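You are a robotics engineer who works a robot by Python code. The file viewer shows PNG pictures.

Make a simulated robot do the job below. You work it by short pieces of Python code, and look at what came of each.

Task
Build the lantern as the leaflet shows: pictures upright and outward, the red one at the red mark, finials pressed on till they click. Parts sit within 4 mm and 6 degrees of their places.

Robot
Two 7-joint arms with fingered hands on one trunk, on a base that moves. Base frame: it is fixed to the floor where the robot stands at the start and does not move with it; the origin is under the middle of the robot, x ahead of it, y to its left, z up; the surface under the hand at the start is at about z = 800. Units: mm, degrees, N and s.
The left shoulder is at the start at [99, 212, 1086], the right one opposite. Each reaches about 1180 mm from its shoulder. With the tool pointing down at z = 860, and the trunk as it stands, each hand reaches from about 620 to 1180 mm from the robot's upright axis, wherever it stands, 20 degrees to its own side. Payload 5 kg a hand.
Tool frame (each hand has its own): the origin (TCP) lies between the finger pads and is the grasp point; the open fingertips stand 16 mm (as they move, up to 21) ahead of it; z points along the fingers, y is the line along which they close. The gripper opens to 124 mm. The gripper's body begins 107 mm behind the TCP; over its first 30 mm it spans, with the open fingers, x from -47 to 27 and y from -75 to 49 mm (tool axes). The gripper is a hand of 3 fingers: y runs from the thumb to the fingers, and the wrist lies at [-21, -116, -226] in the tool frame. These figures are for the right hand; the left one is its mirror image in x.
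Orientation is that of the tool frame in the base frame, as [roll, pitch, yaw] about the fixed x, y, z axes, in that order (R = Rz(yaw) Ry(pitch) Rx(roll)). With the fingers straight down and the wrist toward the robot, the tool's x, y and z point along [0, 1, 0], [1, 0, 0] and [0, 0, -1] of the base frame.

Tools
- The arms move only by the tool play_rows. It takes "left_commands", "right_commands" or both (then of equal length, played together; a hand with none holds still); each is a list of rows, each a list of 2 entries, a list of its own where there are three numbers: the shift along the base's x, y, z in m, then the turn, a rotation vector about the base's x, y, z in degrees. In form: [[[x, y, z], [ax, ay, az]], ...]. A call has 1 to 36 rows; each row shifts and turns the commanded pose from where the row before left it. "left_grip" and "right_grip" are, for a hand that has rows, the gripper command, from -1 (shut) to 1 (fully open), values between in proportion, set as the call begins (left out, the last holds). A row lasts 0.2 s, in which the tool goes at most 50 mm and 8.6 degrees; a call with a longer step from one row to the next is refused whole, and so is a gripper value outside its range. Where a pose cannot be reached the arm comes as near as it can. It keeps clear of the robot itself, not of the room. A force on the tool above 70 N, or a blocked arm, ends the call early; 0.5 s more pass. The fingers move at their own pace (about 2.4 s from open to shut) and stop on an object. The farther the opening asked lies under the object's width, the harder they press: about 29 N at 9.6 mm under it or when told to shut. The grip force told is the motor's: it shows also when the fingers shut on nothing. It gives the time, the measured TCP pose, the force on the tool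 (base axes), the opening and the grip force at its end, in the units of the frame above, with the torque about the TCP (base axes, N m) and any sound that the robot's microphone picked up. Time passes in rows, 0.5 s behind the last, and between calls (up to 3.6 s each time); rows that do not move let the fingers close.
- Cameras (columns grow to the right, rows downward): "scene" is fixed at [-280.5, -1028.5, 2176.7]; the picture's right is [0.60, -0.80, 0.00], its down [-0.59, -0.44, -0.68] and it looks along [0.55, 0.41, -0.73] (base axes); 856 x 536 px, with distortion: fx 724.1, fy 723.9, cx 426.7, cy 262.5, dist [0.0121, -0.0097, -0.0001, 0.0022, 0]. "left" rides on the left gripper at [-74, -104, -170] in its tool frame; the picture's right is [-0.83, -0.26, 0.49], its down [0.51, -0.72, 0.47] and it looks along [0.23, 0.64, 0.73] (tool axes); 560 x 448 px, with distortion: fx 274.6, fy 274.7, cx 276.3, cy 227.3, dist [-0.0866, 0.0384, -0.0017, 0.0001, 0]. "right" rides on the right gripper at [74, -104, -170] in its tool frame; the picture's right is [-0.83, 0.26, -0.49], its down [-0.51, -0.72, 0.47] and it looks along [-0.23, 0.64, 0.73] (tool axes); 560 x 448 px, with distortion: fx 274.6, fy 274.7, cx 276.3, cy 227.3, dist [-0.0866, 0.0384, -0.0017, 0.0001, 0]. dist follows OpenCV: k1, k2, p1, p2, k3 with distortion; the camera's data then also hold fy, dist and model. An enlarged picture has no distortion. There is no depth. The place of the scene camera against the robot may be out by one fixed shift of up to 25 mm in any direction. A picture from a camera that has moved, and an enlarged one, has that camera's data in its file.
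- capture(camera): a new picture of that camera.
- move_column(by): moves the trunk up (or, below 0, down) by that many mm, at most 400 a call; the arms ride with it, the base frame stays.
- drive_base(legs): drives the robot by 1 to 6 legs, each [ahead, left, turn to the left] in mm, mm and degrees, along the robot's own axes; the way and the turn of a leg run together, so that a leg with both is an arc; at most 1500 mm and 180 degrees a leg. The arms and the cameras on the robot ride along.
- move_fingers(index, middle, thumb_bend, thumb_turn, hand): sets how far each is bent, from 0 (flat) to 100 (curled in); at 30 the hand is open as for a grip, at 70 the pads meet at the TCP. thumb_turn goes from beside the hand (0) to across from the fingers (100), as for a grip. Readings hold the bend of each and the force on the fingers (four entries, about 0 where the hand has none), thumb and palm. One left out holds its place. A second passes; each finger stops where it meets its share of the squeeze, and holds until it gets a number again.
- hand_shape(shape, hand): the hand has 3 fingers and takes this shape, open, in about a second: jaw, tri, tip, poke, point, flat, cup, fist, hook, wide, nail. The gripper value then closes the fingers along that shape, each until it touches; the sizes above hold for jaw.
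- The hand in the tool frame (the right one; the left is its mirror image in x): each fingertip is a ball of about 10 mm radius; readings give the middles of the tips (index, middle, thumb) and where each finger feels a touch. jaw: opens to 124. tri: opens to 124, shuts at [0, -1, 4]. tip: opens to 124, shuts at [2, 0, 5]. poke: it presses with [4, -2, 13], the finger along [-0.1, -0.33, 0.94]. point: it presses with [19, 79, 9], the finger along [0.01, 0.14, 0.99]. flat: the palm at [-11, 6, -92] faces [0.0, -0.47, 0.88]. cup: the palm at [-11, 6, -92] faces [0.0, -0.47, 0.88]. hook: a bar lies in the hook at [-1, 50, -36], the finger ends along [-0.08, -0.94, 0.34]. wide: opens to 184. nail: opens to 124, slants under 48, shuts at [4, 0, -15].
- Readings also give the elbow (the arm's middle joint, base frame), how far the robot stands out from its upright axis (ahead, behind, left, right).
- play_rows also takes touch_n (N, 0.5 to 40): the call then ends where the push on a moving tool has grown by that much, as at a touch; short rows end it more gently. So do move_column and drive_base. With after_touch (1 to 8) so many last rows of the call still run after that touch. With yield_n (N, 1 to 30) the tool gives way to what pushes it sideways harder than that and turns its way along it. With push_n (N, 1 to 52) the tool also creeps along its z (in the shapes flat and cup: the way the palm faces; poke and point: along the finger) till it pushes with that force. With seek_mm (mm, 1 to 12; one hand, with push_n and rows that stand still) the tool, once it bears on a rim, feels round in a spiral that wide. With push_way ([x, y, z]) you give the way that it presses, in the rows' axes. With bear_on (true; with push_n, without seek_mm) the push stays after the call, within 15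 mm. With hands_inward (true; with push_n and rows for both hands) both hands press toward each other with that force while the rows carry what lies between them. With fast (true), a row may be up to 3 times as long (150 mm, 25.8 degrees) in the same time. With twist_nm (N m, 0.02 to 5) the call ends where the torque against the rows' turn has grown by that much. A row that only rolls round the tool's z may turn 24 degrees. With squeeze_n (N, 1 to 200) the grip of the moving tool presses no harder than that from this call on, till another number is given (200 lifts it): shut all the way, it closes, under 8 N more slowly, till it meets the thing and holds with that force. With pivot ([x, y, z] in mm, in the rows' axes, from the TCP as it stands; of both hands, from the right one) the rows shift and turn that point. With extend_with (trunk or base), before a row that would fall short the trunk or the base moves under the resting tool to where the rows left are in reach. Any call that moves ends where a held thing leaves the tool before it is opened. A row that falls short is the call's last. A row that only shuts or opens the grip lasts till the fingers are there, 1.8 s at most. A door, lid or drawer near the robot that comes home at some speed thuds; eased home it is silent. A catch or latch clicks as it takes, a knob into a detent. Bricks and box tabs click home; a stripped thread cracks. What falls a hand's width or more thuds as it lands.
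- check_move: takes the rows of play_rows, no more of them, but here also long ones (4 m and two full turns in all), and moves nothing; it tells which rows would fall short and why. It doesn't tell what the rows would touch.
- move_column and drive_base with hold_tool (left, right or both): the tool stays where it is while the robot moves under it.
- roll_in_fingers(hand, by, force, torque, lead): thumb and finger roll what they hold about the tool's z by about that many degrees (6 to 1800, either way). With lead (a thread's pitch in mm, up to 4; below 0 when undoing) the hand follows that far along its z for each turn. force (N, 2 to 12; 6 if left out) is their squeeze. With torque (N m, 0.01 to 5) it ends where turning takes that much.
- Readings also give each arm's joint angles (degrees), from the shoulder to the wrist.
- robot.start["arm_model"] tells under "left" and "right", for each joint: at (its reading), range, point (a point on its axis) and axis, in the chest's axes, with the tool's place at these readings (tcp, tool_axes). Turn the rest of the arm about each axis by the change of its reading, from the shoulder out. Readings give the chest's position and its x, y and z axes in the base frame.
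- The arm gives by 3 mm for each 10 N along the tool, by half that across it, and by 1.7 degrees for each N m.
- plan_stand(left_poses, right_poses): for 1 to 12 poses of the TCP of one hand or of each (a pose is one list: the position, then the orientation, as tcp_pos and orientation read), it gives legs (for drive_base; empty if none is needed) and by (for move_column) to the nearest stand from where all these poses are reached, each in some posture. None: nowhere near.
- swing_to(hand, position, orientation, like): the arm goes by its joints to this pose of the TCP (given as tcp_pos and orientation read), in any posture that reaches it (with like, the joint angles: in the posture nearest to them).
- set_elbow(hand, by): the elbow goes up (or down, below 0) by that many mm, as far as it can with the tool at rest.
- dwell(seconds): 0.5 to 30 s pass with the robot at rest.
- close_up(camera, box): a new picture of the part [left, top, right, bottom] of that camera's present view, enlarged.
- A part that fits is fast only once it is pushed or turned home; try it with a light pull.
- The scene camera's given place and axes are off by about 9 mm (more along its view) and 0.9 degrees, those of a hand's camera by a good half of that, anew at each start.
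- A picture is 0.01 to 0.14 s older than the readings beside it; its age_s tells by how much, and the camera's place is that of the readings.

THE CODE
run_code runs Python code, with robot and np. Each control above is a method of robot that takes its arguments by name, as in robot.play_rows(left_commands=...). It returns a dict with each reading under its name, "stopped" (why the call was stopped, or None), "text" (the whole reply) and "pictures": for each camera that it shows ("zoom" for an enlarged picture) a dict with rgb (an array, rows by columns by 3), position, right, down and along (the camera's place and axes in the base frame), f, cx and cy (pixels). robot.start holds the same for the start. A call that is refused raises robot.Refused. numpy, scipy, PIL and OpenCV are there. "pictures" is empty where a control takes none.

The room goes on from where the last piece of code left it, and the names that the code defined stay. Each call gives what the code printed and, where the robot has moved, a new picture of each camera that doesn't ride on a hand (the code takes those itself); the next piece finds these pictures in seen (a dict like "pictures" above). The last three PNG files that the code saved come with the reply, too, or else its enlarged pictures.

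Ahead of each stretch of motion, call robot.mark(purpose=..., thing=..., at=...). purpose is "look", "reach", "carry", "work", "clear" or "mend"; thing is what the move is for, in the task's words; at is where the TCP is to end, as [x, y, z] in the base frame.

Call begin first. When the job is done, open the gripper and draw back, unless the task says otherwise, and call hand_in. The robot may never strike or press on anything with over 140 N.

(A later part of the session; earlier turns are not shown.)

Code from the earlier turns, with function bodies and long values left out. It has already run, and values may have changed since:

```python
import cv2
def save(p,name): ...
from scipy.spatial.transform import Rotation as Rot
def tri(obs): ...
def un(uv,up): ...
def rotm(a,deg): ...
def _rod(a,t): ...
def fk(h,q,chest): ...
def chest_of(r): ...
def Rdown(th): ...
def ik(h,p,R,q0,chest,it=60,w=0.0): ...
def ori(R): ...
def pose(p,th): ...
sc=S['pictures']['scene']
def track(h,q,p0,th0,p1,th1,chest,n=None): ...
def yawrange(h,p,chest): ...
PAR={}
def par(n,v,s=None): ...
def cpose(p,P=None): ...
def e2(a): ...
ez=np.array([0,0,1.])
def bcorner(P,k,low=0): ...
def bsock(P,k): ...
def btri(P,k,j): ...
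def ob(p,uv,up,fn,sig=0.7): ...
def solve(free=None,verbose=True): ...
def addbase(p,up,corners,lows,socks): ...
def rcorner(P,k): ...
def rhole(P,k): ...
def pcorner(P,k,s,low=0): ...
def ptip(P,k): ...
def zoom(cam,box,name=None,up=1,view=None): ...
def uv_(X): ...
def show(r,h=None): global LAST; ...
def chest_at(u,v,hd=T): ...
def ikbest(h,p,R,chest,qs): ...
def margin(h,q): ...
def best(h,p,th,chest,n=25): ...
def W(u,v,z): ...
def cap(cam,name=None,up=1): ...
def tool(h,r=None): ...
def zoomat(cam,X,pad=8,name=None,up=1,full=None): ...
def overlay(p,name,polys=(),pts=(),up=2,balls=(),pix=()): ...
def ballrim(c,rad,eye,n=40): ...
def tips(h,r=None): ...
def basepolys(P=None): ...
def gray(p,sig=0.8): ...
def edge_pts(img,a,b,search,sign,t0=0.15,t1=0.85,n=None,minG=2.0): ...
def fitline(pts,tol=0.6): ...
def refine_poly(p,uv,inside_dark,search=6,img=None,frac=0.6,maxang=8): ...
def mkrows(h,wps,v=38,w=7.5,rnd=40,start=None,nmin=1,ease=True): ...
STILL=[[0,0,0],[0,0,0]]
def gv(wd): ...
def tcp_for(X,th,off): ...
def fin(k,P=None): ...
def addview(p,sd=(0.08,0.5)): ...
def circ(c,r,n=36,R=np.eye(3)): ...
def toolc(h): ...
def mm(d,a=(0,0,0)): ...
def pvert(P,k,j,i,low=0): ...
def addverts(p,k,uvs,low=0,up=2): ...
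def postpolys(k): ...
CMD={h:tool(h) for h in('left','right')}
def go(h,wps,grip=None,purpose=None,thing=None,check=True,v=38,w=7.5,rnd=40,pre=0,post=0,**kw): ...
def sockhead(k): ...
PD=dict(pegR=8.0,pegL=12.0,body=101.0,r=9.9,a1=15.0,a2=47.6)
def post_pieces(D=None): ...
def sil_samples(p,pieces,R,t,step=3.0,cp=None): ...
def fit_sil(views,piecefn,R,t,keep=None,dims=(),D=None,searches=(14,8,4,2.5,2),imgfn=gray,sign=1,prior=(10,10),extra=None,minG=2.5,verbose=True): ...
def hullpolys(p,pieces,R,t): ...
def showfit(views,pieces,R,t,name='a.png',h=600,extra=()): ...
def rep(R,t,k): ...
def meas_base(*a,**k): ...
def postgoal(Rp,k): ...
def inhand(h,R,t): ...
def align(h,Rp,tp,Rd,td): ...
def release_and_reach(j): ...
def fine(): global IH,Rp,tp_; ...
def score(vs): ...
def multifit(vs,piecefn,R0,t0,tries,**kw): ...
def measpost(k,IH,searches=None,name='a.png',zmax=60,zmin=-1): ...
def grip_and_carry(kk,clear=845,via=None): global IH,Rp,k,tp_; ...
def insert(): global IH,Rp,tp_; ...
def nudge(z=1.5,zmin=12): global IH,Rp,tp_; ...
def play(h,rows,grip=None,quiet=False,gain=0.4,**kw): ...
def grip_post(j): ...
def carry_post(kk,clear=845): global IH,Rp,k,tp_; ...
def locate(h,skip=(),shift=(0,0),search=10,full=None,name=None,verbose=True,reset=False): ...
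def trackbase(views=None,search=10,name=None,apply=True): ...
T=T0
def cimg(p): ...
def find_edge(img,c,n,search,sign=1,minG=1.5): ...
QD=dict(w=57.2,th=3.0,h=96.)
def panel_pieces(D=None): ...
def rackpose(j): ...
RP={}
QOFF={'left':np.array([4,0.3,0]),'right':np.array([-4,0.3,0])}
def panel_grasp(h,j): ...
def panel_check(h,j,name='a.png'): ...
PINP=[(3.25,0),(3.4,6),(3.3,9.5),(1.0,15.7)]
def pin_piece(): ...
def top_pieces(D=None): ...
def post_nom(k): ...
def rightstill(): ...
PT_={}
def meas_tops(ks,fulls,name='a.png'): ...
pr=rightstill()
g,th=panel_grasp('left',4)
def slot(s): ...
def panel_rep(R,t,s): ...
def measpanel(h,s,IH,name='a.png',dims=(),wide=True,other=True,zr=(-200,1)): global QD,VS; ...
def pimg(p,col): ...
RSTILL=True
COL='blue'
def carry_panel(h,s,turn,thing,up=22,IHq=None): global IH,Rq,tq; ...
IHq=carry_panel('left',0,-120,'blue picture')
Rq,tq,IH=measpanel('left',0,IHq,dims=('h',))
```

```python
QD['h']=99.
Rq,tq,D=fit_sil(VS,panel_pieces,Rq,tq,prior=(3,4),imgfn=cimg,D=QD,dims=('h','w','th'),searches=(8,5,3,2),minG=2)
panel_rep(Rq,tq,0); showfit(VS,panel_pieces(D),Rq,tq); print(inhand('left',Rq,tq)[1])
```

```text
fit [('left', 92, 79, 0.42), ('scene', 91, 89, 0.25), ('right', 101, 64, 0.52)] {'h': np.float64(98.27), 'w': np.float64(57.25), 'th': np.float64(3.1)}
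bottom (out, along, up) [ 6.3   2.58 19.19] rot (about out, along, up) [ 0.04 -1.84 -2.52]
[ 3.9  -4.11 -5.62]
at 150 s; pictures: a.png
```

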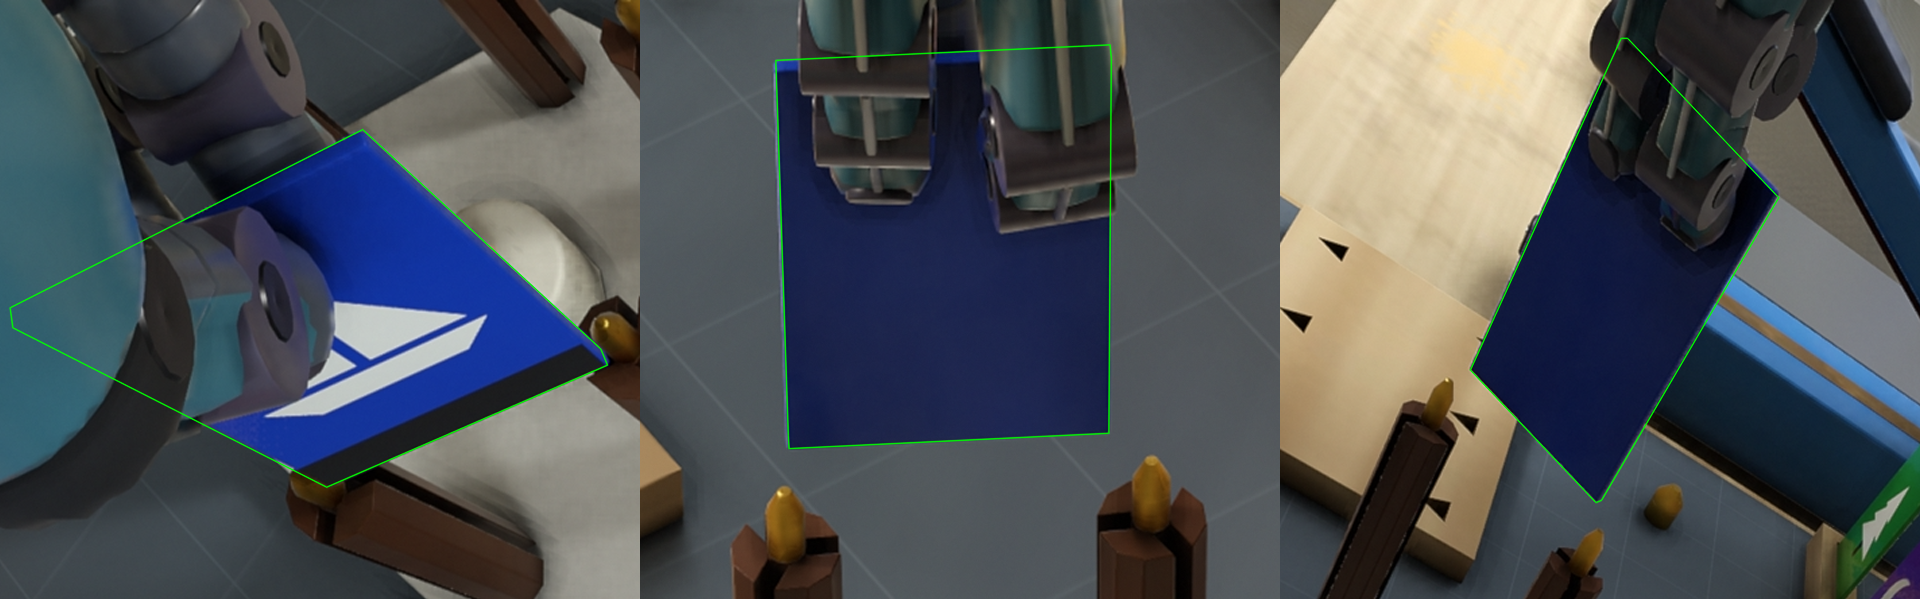

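```python
QD.update(h=98.3,w=57.2,th=3.0); IH=inhand('left',Rq,tq)
def panel_nudge(h,s,up,thing,meas=True,touch=2.0):
    global Rq,tq,IH
    Rs,ts=slot(s); dR=Rs@Rq.T; Rc,tc=toolc(h)
    d=ts+ez*(QD['h']+up)+dR@(tc-tq)-tc; a=np.degrees(Rot.from_matrix(dR).as_rotvec())
    n=int(max(2,np.ceil(np.linalg.norm(a)/3))); nz=int(np.ceil(abs(d[2])/4)) if abs(d[2])>3 else 0
    dl=np.r_[d[:2],0 if nz else d[2]]
    robot.mark(purpose='carry',thing=thing,at=(tool(h)[1]+d).tolist())
    play(h,[mm(dl/n,a/n)]*n+[mm([0,0,d[2]/max(nz,1)])]*nz,touch_n=touch)
    if meas: Rq,tq,IH=measpanel(h,s,IH,wide=False); print(IH[1])
panel_nudge('left',0,3,'blue picture')
```

```text
t 151.6 left [611.2, -335.0, 1023.4] [178.1, -0.3, -44.7] err [-0.24  0.11 -1.5 ] [-0.28 -0.14  0.27] F [0.5, 0.4, 0.3] w 0.0 g 18.1 elbow [574.5, 155.2, 1195.7]
    q [111.5, 34.6, -79.7, 91.6, 118.3, -76.3, -60.4] tips [[-9.2, 4.9, 5.0], [16.1, 6.9, 4.5], [-1.1, -11.6, 3.3]] ff [11.9, 5.5, 0.0, 0.0, 17.5, 0.0] touch [[-8.5, -1.0, 4.9], [15.4, -1.1, 4.8], [-1.3, -3.9, 3.9]]
fit [('left', 86, 81, 0.34), ('scene', 87, 77, 0.3), ('right', 86, 69, 0.61)] {}
v [ 0.    0.1  -0.01 -0.54  0.19  0.29]
bottom (out, along, up) [ 2.7  -2.6   2.49] rot (about out, along, up) [-0.92 -2.26  1.27]
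[ 3.41 -3.6  -6.63]
at 152 s; pictures: scene, a.png
```

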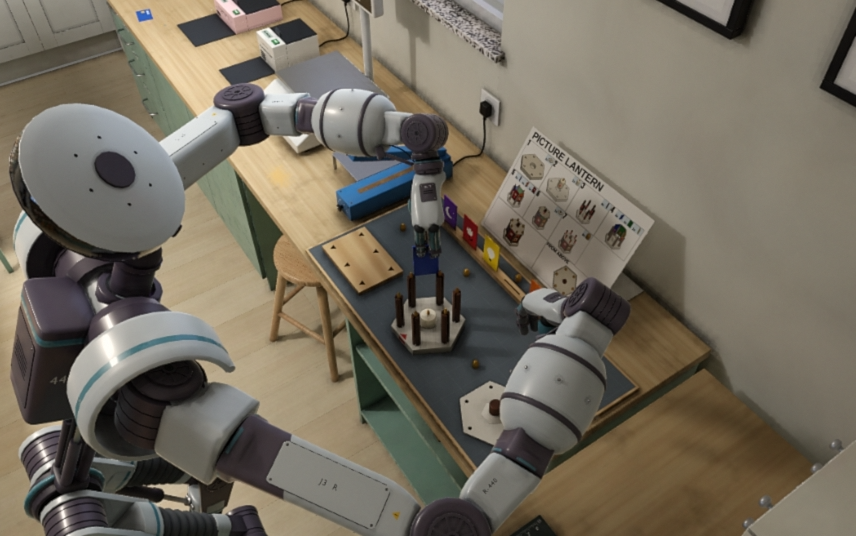

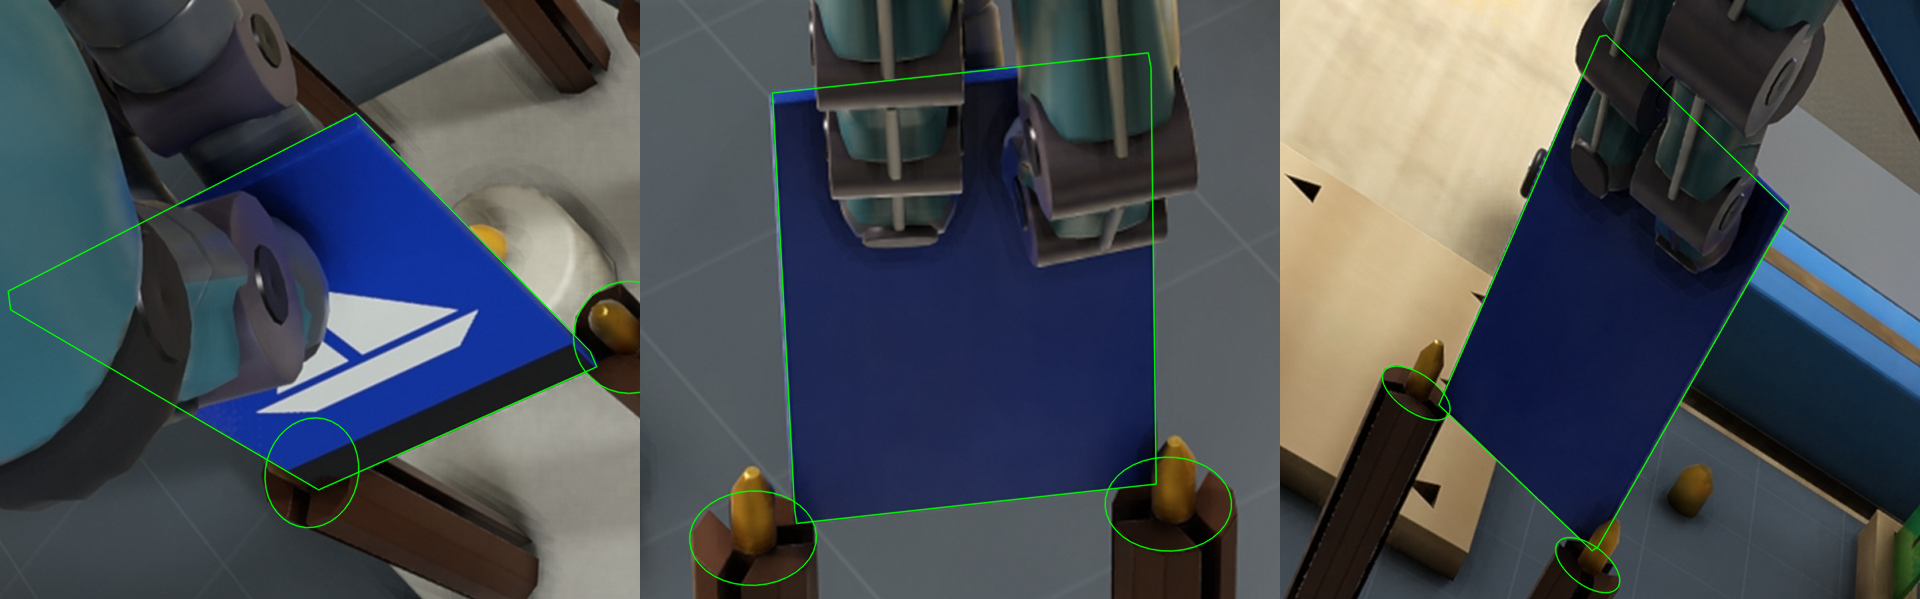

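```python
def panel_fix(h,s,thing,up=None,go_=1.0,ga=1.0,gt=1.0,meas=True):
    """correct the bottom's place and the lean; go_: share of the out error, gt: share of the lean"""
    global Rq,tq,IH
    Rs,ts=slot(s); bot=tq-Rq[:,2]*QD['h']; e=Rs.T@(bot-ts); a=Rot.from_matrix(Rs.T@Rq).as_rotvec()
    aw=-Rs@(a*[1,gt,1]); dR=Rot.from_rotvec(aw).as_matrix(); Rc,tc=toolc(h)
    db=-Rs@(e*[go_,ga,0]); db[2]=0 if up is None else up-e[2]
    d=bot+db+dR@(tc-bot)-tc
    robot.mark(purpose='carry',thing=thing,at=(tool(h)[1]+d).tolist())
    play(h,[mm(d/2,np.degrees(aw)/2)]*2,touch_n=3)
    if meas: Rq,tq,IH=measpanel(h,s,IH,wide=False); print(IH[1])
panel_fix('left',0,'blue picture',up=3,go_=0.6,gt=0.5)
```

```text
t 152.6 left [611.7, -333.0, 1025.6] [177.0, 0.8, -45.9] err [1.01 0.93 0.58] [-0.07  0.01  0.24] F [0.2, 0.1, -0.4] w 0.0 g 18.1 elbow [572.7, 152.2, 1193.4]
    q [111.1, 34.2, -79.3, 90.3, 119.9, -78.0, -61.8] tips [[-9.2, 4.9, 5.0], [16.1, 6.9, 4.5], [-1.1, -11.6, 3.3]] ff [12.0, 5.5, 0.0, 0.0, 17.6, 0.0] touch [[-9.0, -0.5, 4.5], [16.6, -0.7, 4.1], [-0.5, -3.7, 4.5]]
fit [('left', 86, 78, 0.35), ('scene', 87, 79, 0.32), ('right', 95, 67, 0.58)] {}
v [ 0.08  0.07 -0.   -0.26  0.68  0.34]
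bottom (out, along, up) [1.81 0.32 3.31] rot (about out, along, up) [ 0.1  -1.15  0.  ]
[ 3.33 -2.16 -5.51]
at 153 s; pictures: scene, a.png
```

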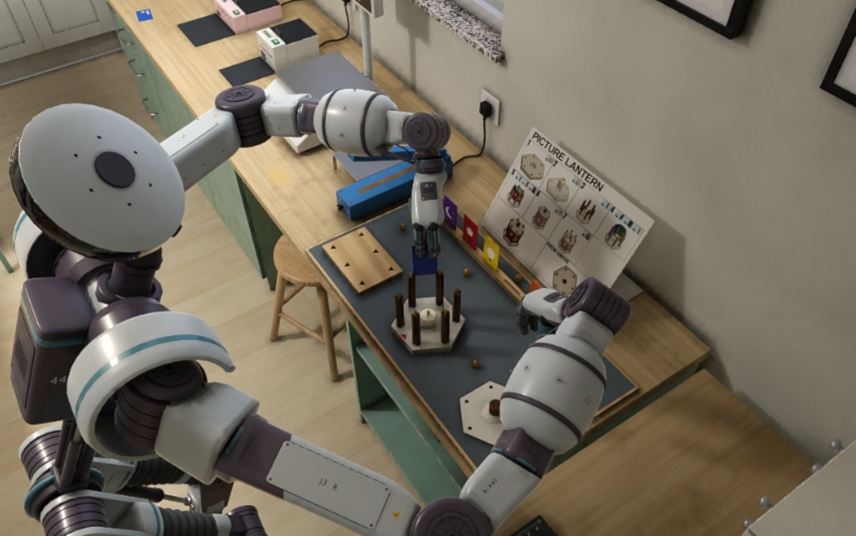

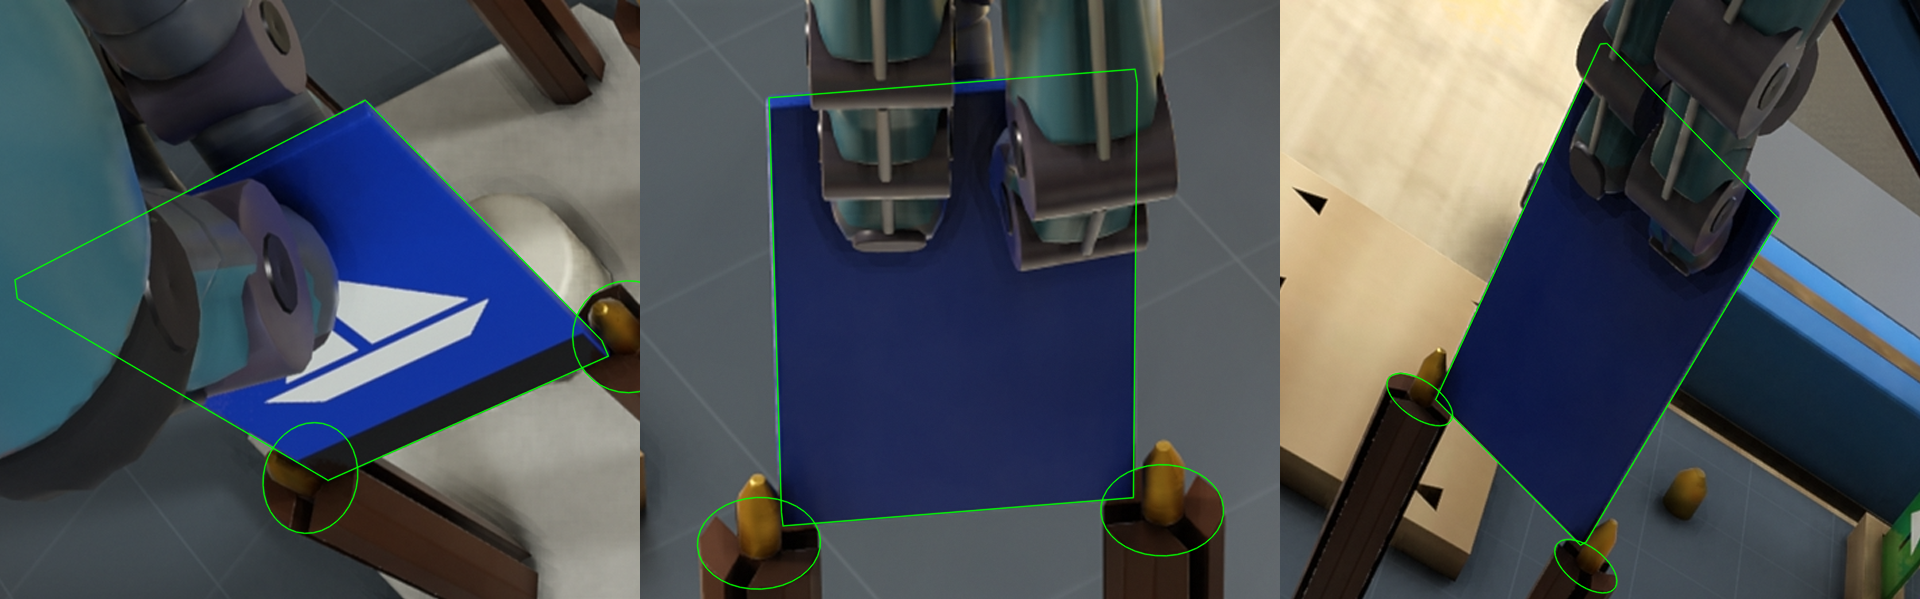

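```python
def panel_down(h,s,thing,touch=3,bias=(0,0)):
    global Rq,tq,IH
    Rs,ts=slot(s); bot=tq-Rq[:,2]*QD['h']; e=Rs.T@(bot-ts); a=Rot.from_matrix(Rs.T@Rq).as_rotvec()
    aw=-Rs@a; dR=Rot.from_rotvec(aw).as_matrix(); Rc,tc=toolc(h)
    d=bot-Rs@(e*[1,1,0])+Rs@np.r_[bias,0]+dR@(tc-bot)-tc
    tot=e[2]+PD['body']+3; rest=tot-7.5; n=int(np.ceil(rest/5))
    robot.mark(purpose='carry',thing=thing,at=(tool(h)[1]+d-ez*(tot-3)).tolist())
    z0=tool(h)[1][2]
    r=play(h,[mm(d/2,np.degrees(aw)/2)]*2+[mm([0,0,-x]) for x in(1,1.5,2,3)]+[mm([0,0,-rest/n])]*n,touch_n=touch)
    print('went down',z0-tool(h)[1][2],'of',tot-3)
    trackbase(search=6)
    Rq,tq,IH=measpanel(h,s,IH,wide=False,name='b.png'); print(IH[1])
panel_down('left',0,'blue picture')
```

```text
t 154.4 left [611.4, -334.4, 1023.1] [176.1, 1.0, -46.0] err [  0.16  -0.76 105.1 ] [0.33 0.02 0.06] F [-0.1, 0.1, 0.9] w 0.0 g 17.9 elbow [574.8, 151.5, 1191.4]
    q [111.4, 34.3, -79.6, 90.0, 121.0, -77.5, -62.4] tips [[-8.0, 5.3, 5.2], [14.9, 6.4, 5.3], [-1.1, -11.6, 3.3]] ff [13.1, 5.0, 0.0, 0.0, 18.2, 0.0] touch [[-8.5, -0.6, 4.1], [14.2, -0.5, 4.2], [-1.2, -3.6, 3.7]]
    STOP stopped in row 6 (left hand): the force on the tool changed by as much as was asked; the commanded pose now lies on the row's line, as far along as the tool got {}
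went down 2.4999999999998863 of 104.31284801262495
base moved by [-0.04 -0.   -0.05] now [ 573.52 -371.49  -17.46] 212 210 0.25
fit [('left', 88, 81, 0.37), ('scene', 92, 83, 0.37), ('right', 85, 62, 0.52)] {}
v [ 0.04  0.12 -0.05 -0.95  0.01 -0.32]
bottom (out, along, up) [ 3.15 -0.41  1.37] rot (about out, along, up) [ 0.5  -2.47  1.06]
[ 4.07 -3.41 -6.68]
at 154 s; pictures: scene, b.png
```

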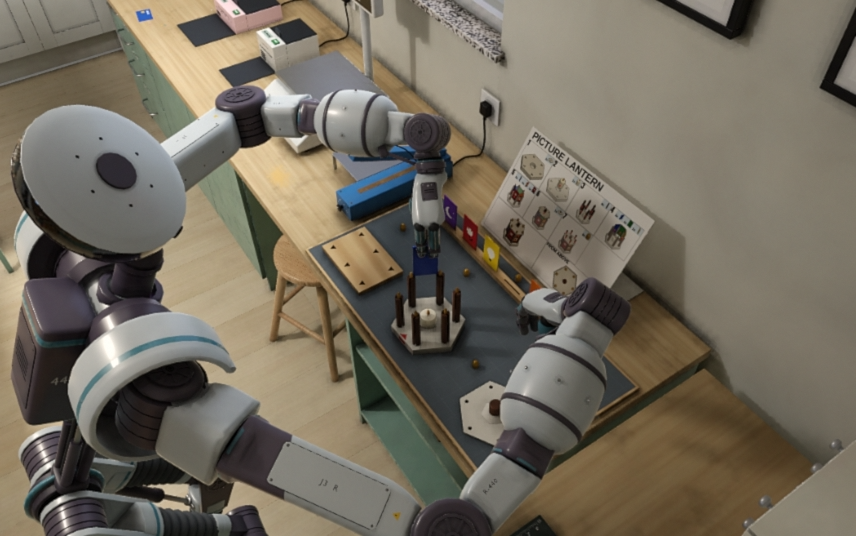

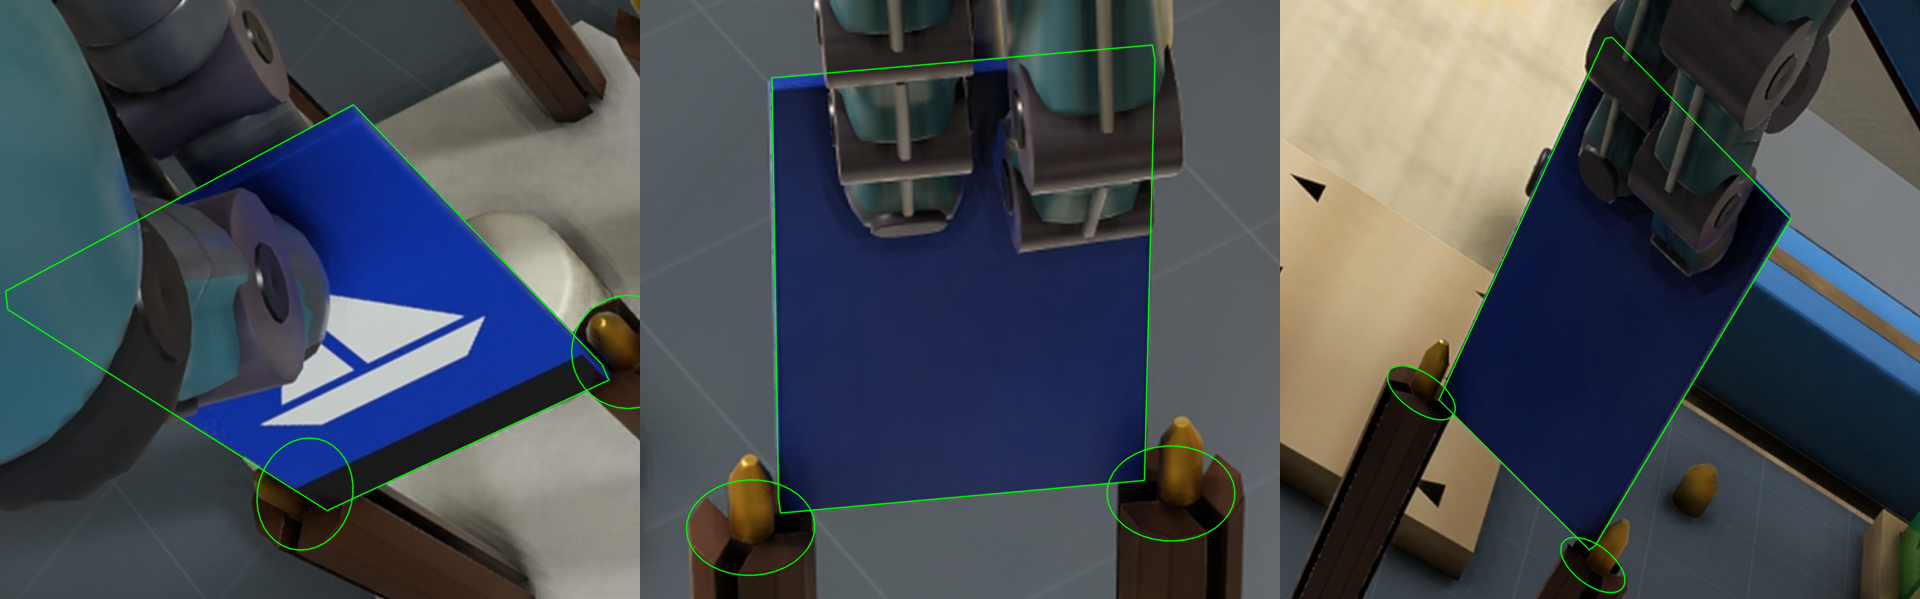

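```python
pl=cap('left'); pr=rightstill()
for k_,nm in((0,'a.png'),(1,'b.png')):
    X=[post_nom(k_)[1]+[0,0,z] for z in(-8,18)]
    zs=[zoomat('left',X,14,full=pl),zoomat('scene',X,5),zoomat('right',X,8,full=pr)]
    save(np.hstack([(lambda im:im[:599,(im.shape[1]-640)//2:(im.shape[1]+640)//2])(cv2.resize(np.clip(255*(p['rgb']/255.)**0.6,0,255).astype(np.uint8),None,fx=600/p['rgb'].shape[0],fy=600/p['rgb'].shape[0],interpolation=cv2.INTER_CUBIC)) for p in zs]),nm)
meas_tops([0,1],[sc,pr,pl],'c.png')
```

```text
0 top off [ 0.88 -1.44  0.02] yaw 0.2 [100, 42, 92]
1 top off [ 0.2  -0.16  0.1 ] yaw -0.6 [75, 37, 124]
at 154 s; pictures: a.png, b.png, c.png
```

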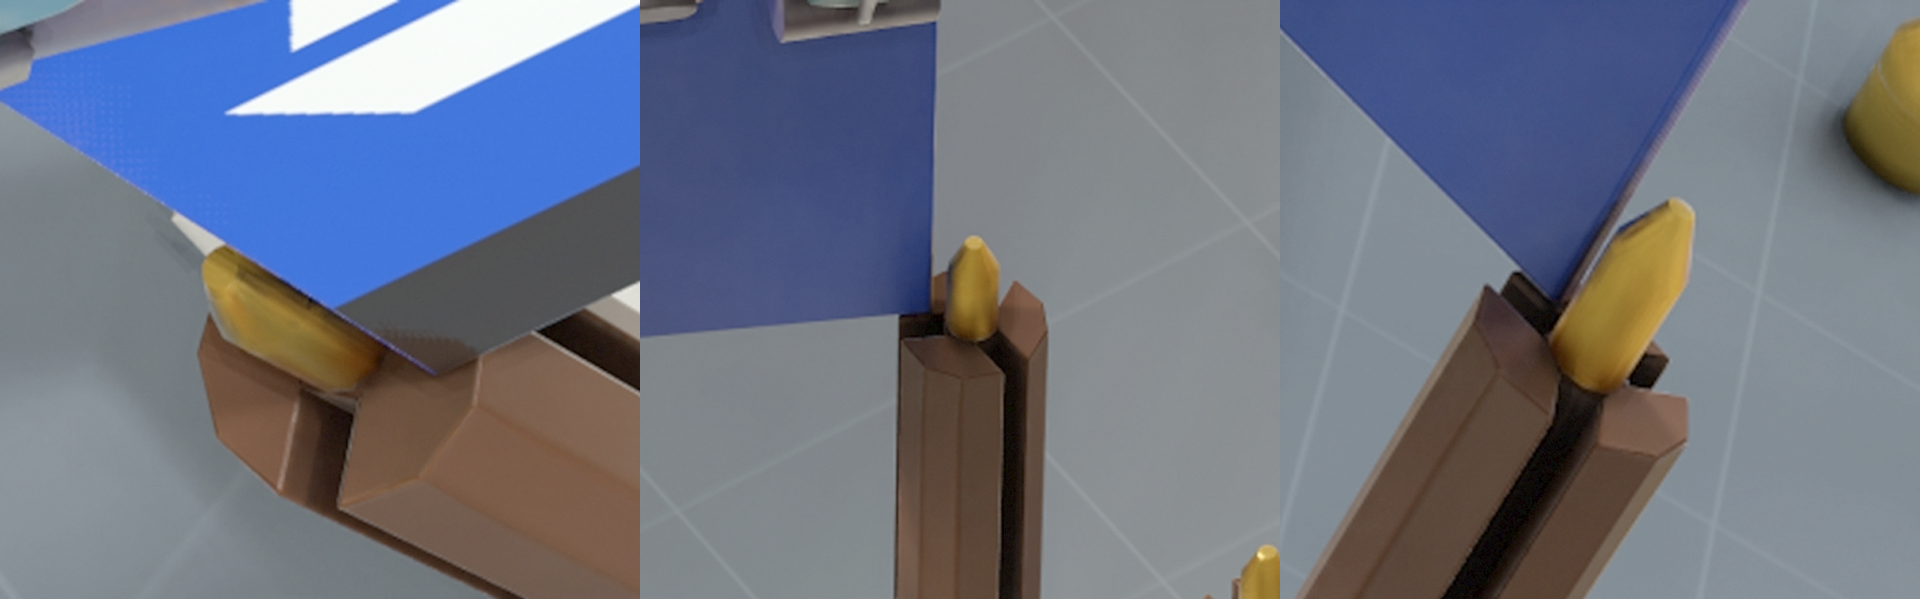

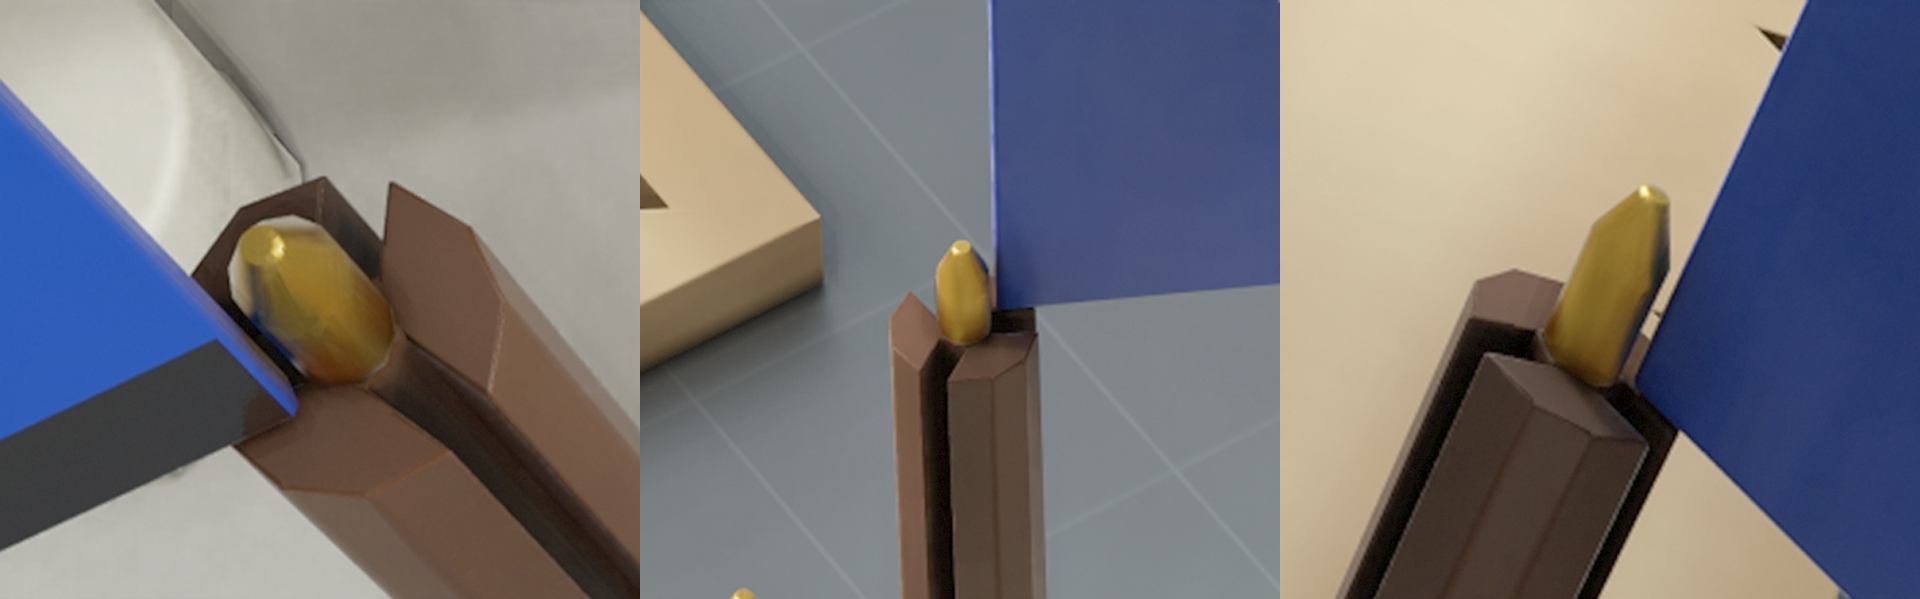

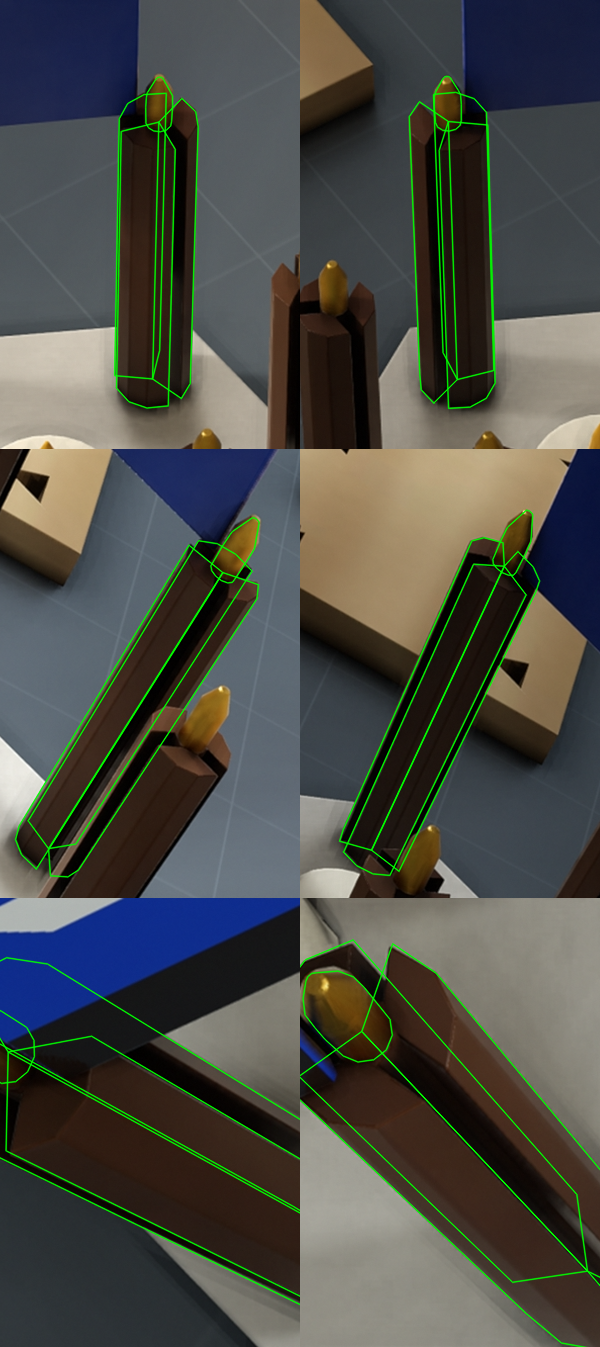

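```python
def panel_fix(h,s,thing,up=None,go_=1.0,ga=1.0,gt=1.0,meas=True):
    global Rq,tq,IH
    Rs,ts=slot(s); bot=tq-Rq[:,2]*QD['h']; e=Rs.T@(bot-ts); a=Rot.from_matrix(Rs.T@Rq).as_rotvec()
    aw=-Rs@(a*[1,gt,1]); dR=Rot.from_rotvec(aw).as_matrix(); Rc,tc=toolc(h)
    db=-Rs@(e*[go_,ga,0]); dz=0 if up is None else up-e[2]
    d=bot+db+dR@(tc-bot)-tc
    robot.mark(purpose='carry',thing=thing,at=(tool(h)[1]+d+ez*dz).tolist())
    n=int(max(2,np.ceil(np.degrees(np.linalg.norm(aw))/3))); nz=int(np.ceil(-dz/4)) if dz<-1 else 0
    rows=([mm([0,0,dz])] if dz>1 else [])+[mm((d+(ez*dz if abs(dz)<=1 else 0))/n,np.degrees(aw)/n)]*n+[mm([0,0,dz/max(nz,1)])]*nz
    play(h,rows,touch_n=3)
    if meas: Rq,tq,IH=measpanel(h,s,IH,wide=False); print(IH[1],'lean in hand',np.degrees(IH[0][:2,2]))
panel_fix('left',0,'blue picture',up=3.5)
```

```text
t 155.4 left [611.7, -332.0, 1025.6] [173.4, 0.3, -47.1] err [0.64 0.36 0.13] [0.   0.01 0.05] F [-0.2, -0.5, -0.1] w 0.0 g 17.9 elbow [576.5, 157.7, 1184.2]
    q [110.2, 34.8, -78.2, 89.6, 122.7, -77.8, -64.9] tips [[-8.0, 5.3, 5.2], [14.9, 6.4, 5.3], [-1.1, -11.6, 3.3]] ff [13.0, 5.0, 0.0, 0.1, 18.0, 0.0] touch [[-9.0, -0.5, 3.7], [14.7, -1.0, 3.8], [-0.1, -3.8, 4.3]]
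fit [('left', 90, 88, 0.33), ('scene', 98, 87, 0.31), ('right', 96, 74, 0.55)] {}
v [ 0.06 -0.04  0.04  0.07 -0.13 -0.74]
bottom (out, along, up) [-0.03  0.35  2.96] rot (about out, along, up) [ 0.27  0.28 -0.19]
[ 3.2  -1.77 -6.36] lean in hand [-0.04  6.24]
at 155 s; pictures: scene, a.png
```

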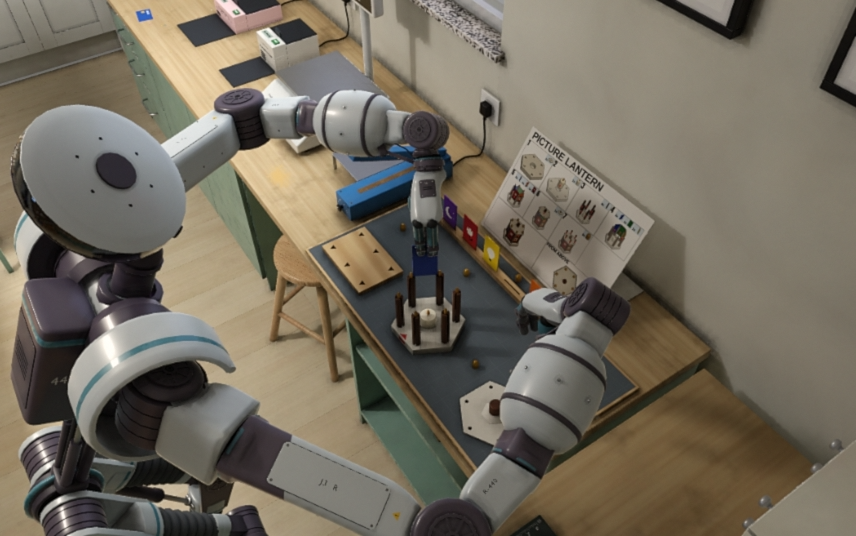

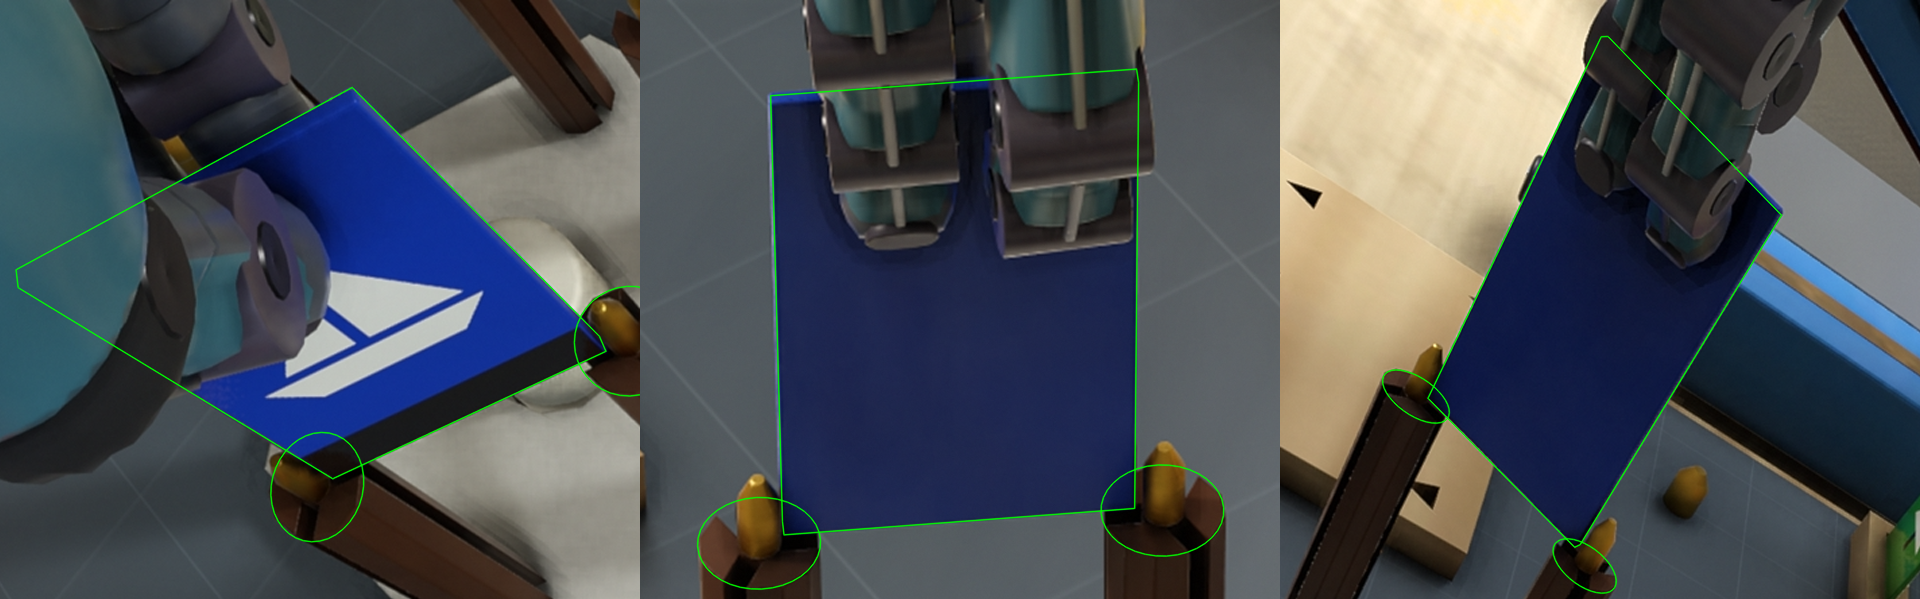

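```python
def panel_down(h,s,thing,touch=3,bias=(0,0),turn=False):
    global Rq,tq,IH
    Rs,ts=slot(s); bot=tq-Rq[:,2]*QD['h']; e=Rs.T@(bot-ts); a=Rot.from_matrix(Rs.T@Rq).as_rotvec()
    aw=-Rs@(a*([1,1,1] if turn else [0,0,1])); dR=Rot.from_rotvec(aw).as_matrix(); Rc,tc=toolc(h)
    d=bot-Rs@(e*[1,1,0])+Rs@np.r_[bias,0]+dR@(tc-bot)-tc
    tot=e[2]+PD['body']+3; rest=tot-7.5; n=int(np.ceil(rest/5))
    lean=np.zeros(3) if turn else -(tq-bot)*[1,1,0]*0.9       # the top is brought over the bottom on the way down
    robot.mark(purpose='carry',thing=thing,at=(tool(h)[1]+d-ez*(tot-3)).tolist())
    z0=tool(h)[1][2]
    r=play(h,[mm(d-ez,np.degrees(aw))]+[mm([0,0,-x]) for x in(1.5,2,3)]+[mm(lean/n+[0,0,-rest/n]) for i in range(n)],touch_n=touch)
    print('went down',z0-tool(h)[1][2],'of',tot-3)
    trackbase(search=6)
    Rq,tq,IH=measpanel(h,s,IH,wide=False,name='b.png'); print(IH[1])
panel_down('left',0,'blue picture')
```

```text
t 160.9 left [612.2, -332.6, 921.7] [173.4, 0.4, -47.1] err [ 1.22 -0.15  3.14] [ 0.08  0.08 -0.17] F [0.6, 0.4, 0.4] w 0.0 g 18.0 elbow [565.0, 157.9, 1132.1]
    q [103.3, 34.4, -80.4, 88.3, 118.4, -73.4, -69.9] tips [[-9.7, 5.1, 4.9], [16.5, 6.1, 5.2], [-1.1, -11.6, 3.3]] ff [11.9, 6.0, 0.0, 0.0, 18.0, 0.1] touch [[-10.2, -0.7, 4.2], [15.1, -0.4, 3.7], [-1.3, -4.1, 3.8]]
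    STOP stopped in row 24 (left hand): the force on the tool changed by as much as was asked; the commanded pose now lies on the row's line, as far along as the tool got {}
went down 103.89999999999986 of 103.95851720594123
base moved by [-0.04 -0.06 -0.02] now [ 573.49 -371.55  -17.48] 187 185 0.3
fit [('left', 54, 45, 0.28), ('scene', 32, 22, 0.49), ('right', 62, 43, 0.32)] {}
v [ 0.12  0.07 -0.09 -1.21  0.5  -0.56]
bottom (out, along, up) [  -1.63    5.88 -102.45] rot (about out, along, up) [ 0.1  -0.22 -0.3 ]
[-1.46 -0.31 -4.54]
at 161 s; pictures: scene, b.png
```

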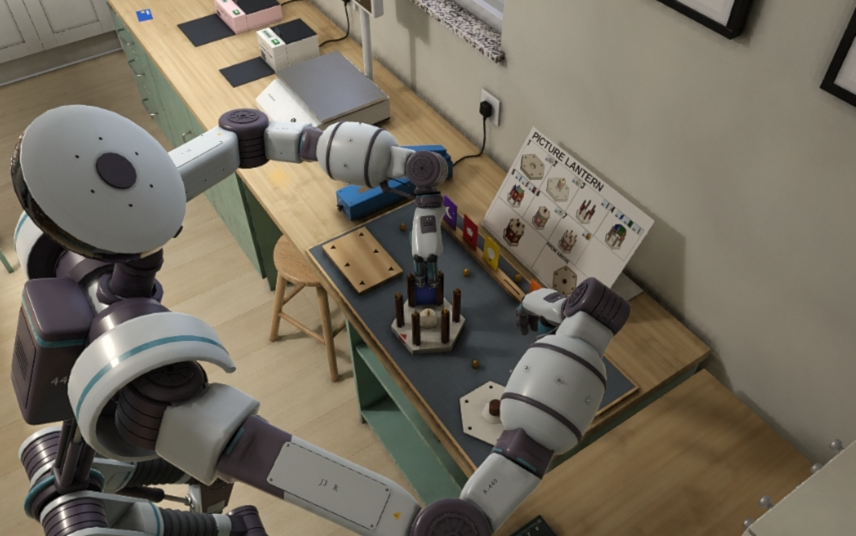

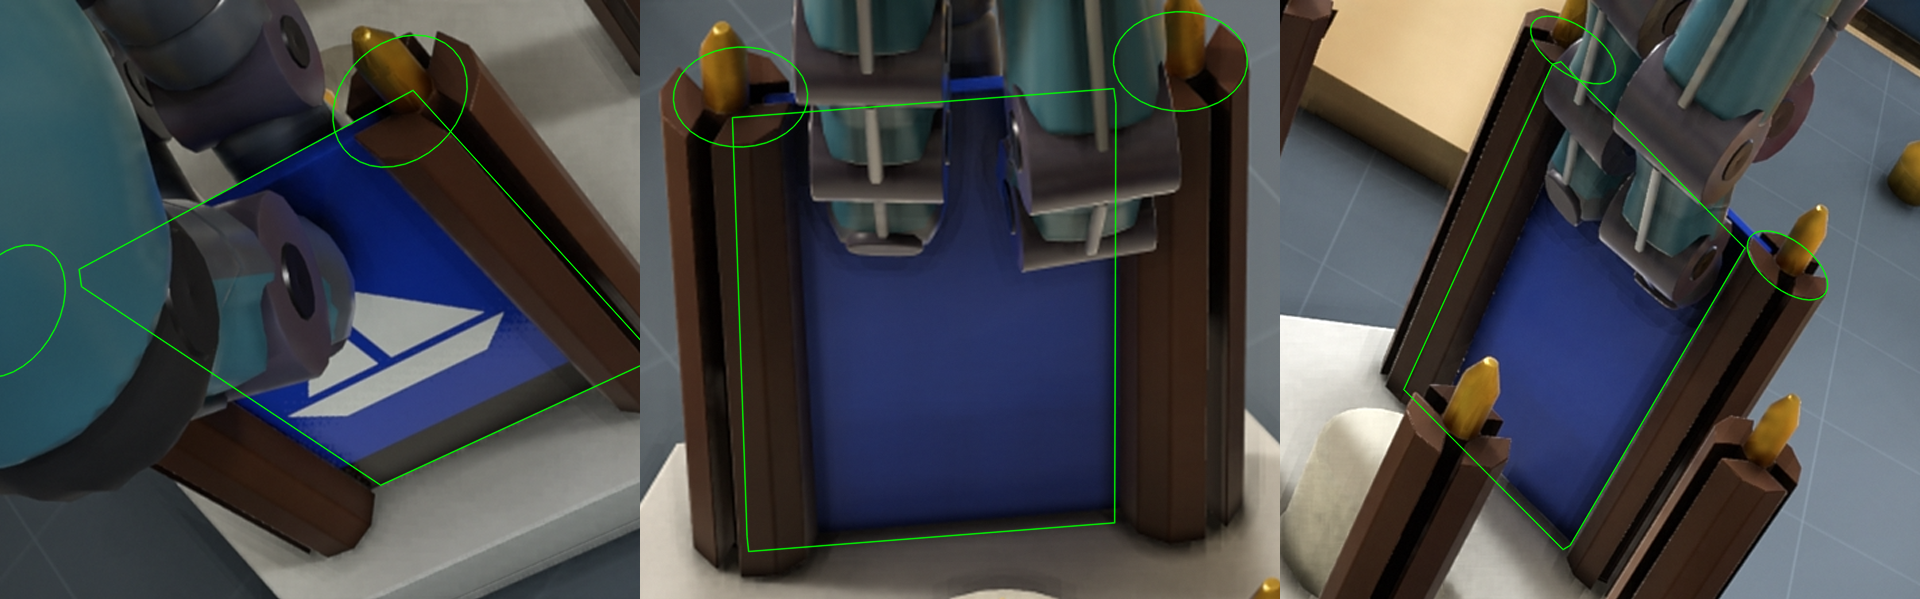

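```python
def IHQ(h): return (Rot.from_rotvec(np.radians([6,0,0])).as_matrix()@Rdown(0).T@rotm(ez,180), np.array([4.6 if h=='left' else -4.6,-1.5,-6.4]))
print('lean',np.degrees(IHQ('left')[0][:2,2]))
def reach_panel(h,j,thing,rel=None,via=None):
    R,t=RP[j]; Rg=R@IHQ(h)[0].T; g=t-Rg@IHQ(h)[1]; R0,p0=CMD[h]
    wps=[]
    if rel:
        robot.mark(purpose='clear',thing=rel,at=(p0+[0,0,55]).tolist())
        play(h,[STILL],grip=gv(26),quiet=True)
        wps.append((p0+[0,0,62],None))
    if via: wps+=via
    wps+=[(g+[0,0,62],Rg),(g,None)]
    go(h,wps,grip=None if rel else gv(26),purpose='reach',thing=thing,rnd=22,v=34,w=7.8)
    panel_check(h,j)
def grip_panel(h,j,thing):
    R,t=RP[j]; Rt,tt=tool(h); e=Rt.T@(t-tt)-IHQ(h)[1]
    d=Rt@e*0.8 if np.abs(e).max()>1.2 else np.zeros(3)
    robot.mark(purpose='reach',thing=thing,at=(tt+d).tolist())
    r=play(h,([mm(d)] if d.any() else [])+[STILL]*5,grip=-1,squeeze_n=18)
    assert r[h+'_finger forces'][4]>6
    panel_check(h,j)
R,t=RP[0]; p0=CMD['left'][1]
reach_panel('left',0,'green picture',rel='blue picture',via=[((p0+t)/2*[1,1,0]+[0,0,985],T-58)])
X=[bsock(PAR,k_)+[0,0,z] for k_ in range(6) for z in(0,118)]
zs=zoomat('scene',X,6,'c.png',1.5); trackbase(search=6); pr=rightstill(); meas_tops([5,0,1],[sc,pr],'b.png')
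```

```text
lean [0.   5.99]
t 167.1 left [911.3, -137.7, 903.6] [175.4, 0.1, 70.3] err [ 0.87 -1.14  0.8 ] [-0.09  0.09 -0.18] F [-0.2, -1.0, 0.0] w 26.9 g 0.1 elbow [532.1, 281.5, 1186.6]
    q [109.7, 50.3, -92.2, 88.0, 53.2, -51.5, 52.2] tips [[-8.8, 23.1, 5.1], [15.7, 23.2, 5.2], [-0.5, -24.0, 2.7]] ff [0.0, 0.0, 0.1, 0.0, 0.0, 0.1] touch None
panel top in tool [ 5.36 -2.79 -5.71]
base moved by [0.15 0.09 0.02] now [ 573.63 -371.45  -17.46] 187 185 0.24
5 top off [-0.06 -0.14  0.32] yaw 0.1 [88, 107]
0 top off [-0.   -0.55  0.2 ] yaw 0.1 [81, 99]
1 top off [ 0.35 -0.06  0.05] yaw -4.4 [111, 53]
at 167 s; pictures: scene, a.png, c.png, b.png
```

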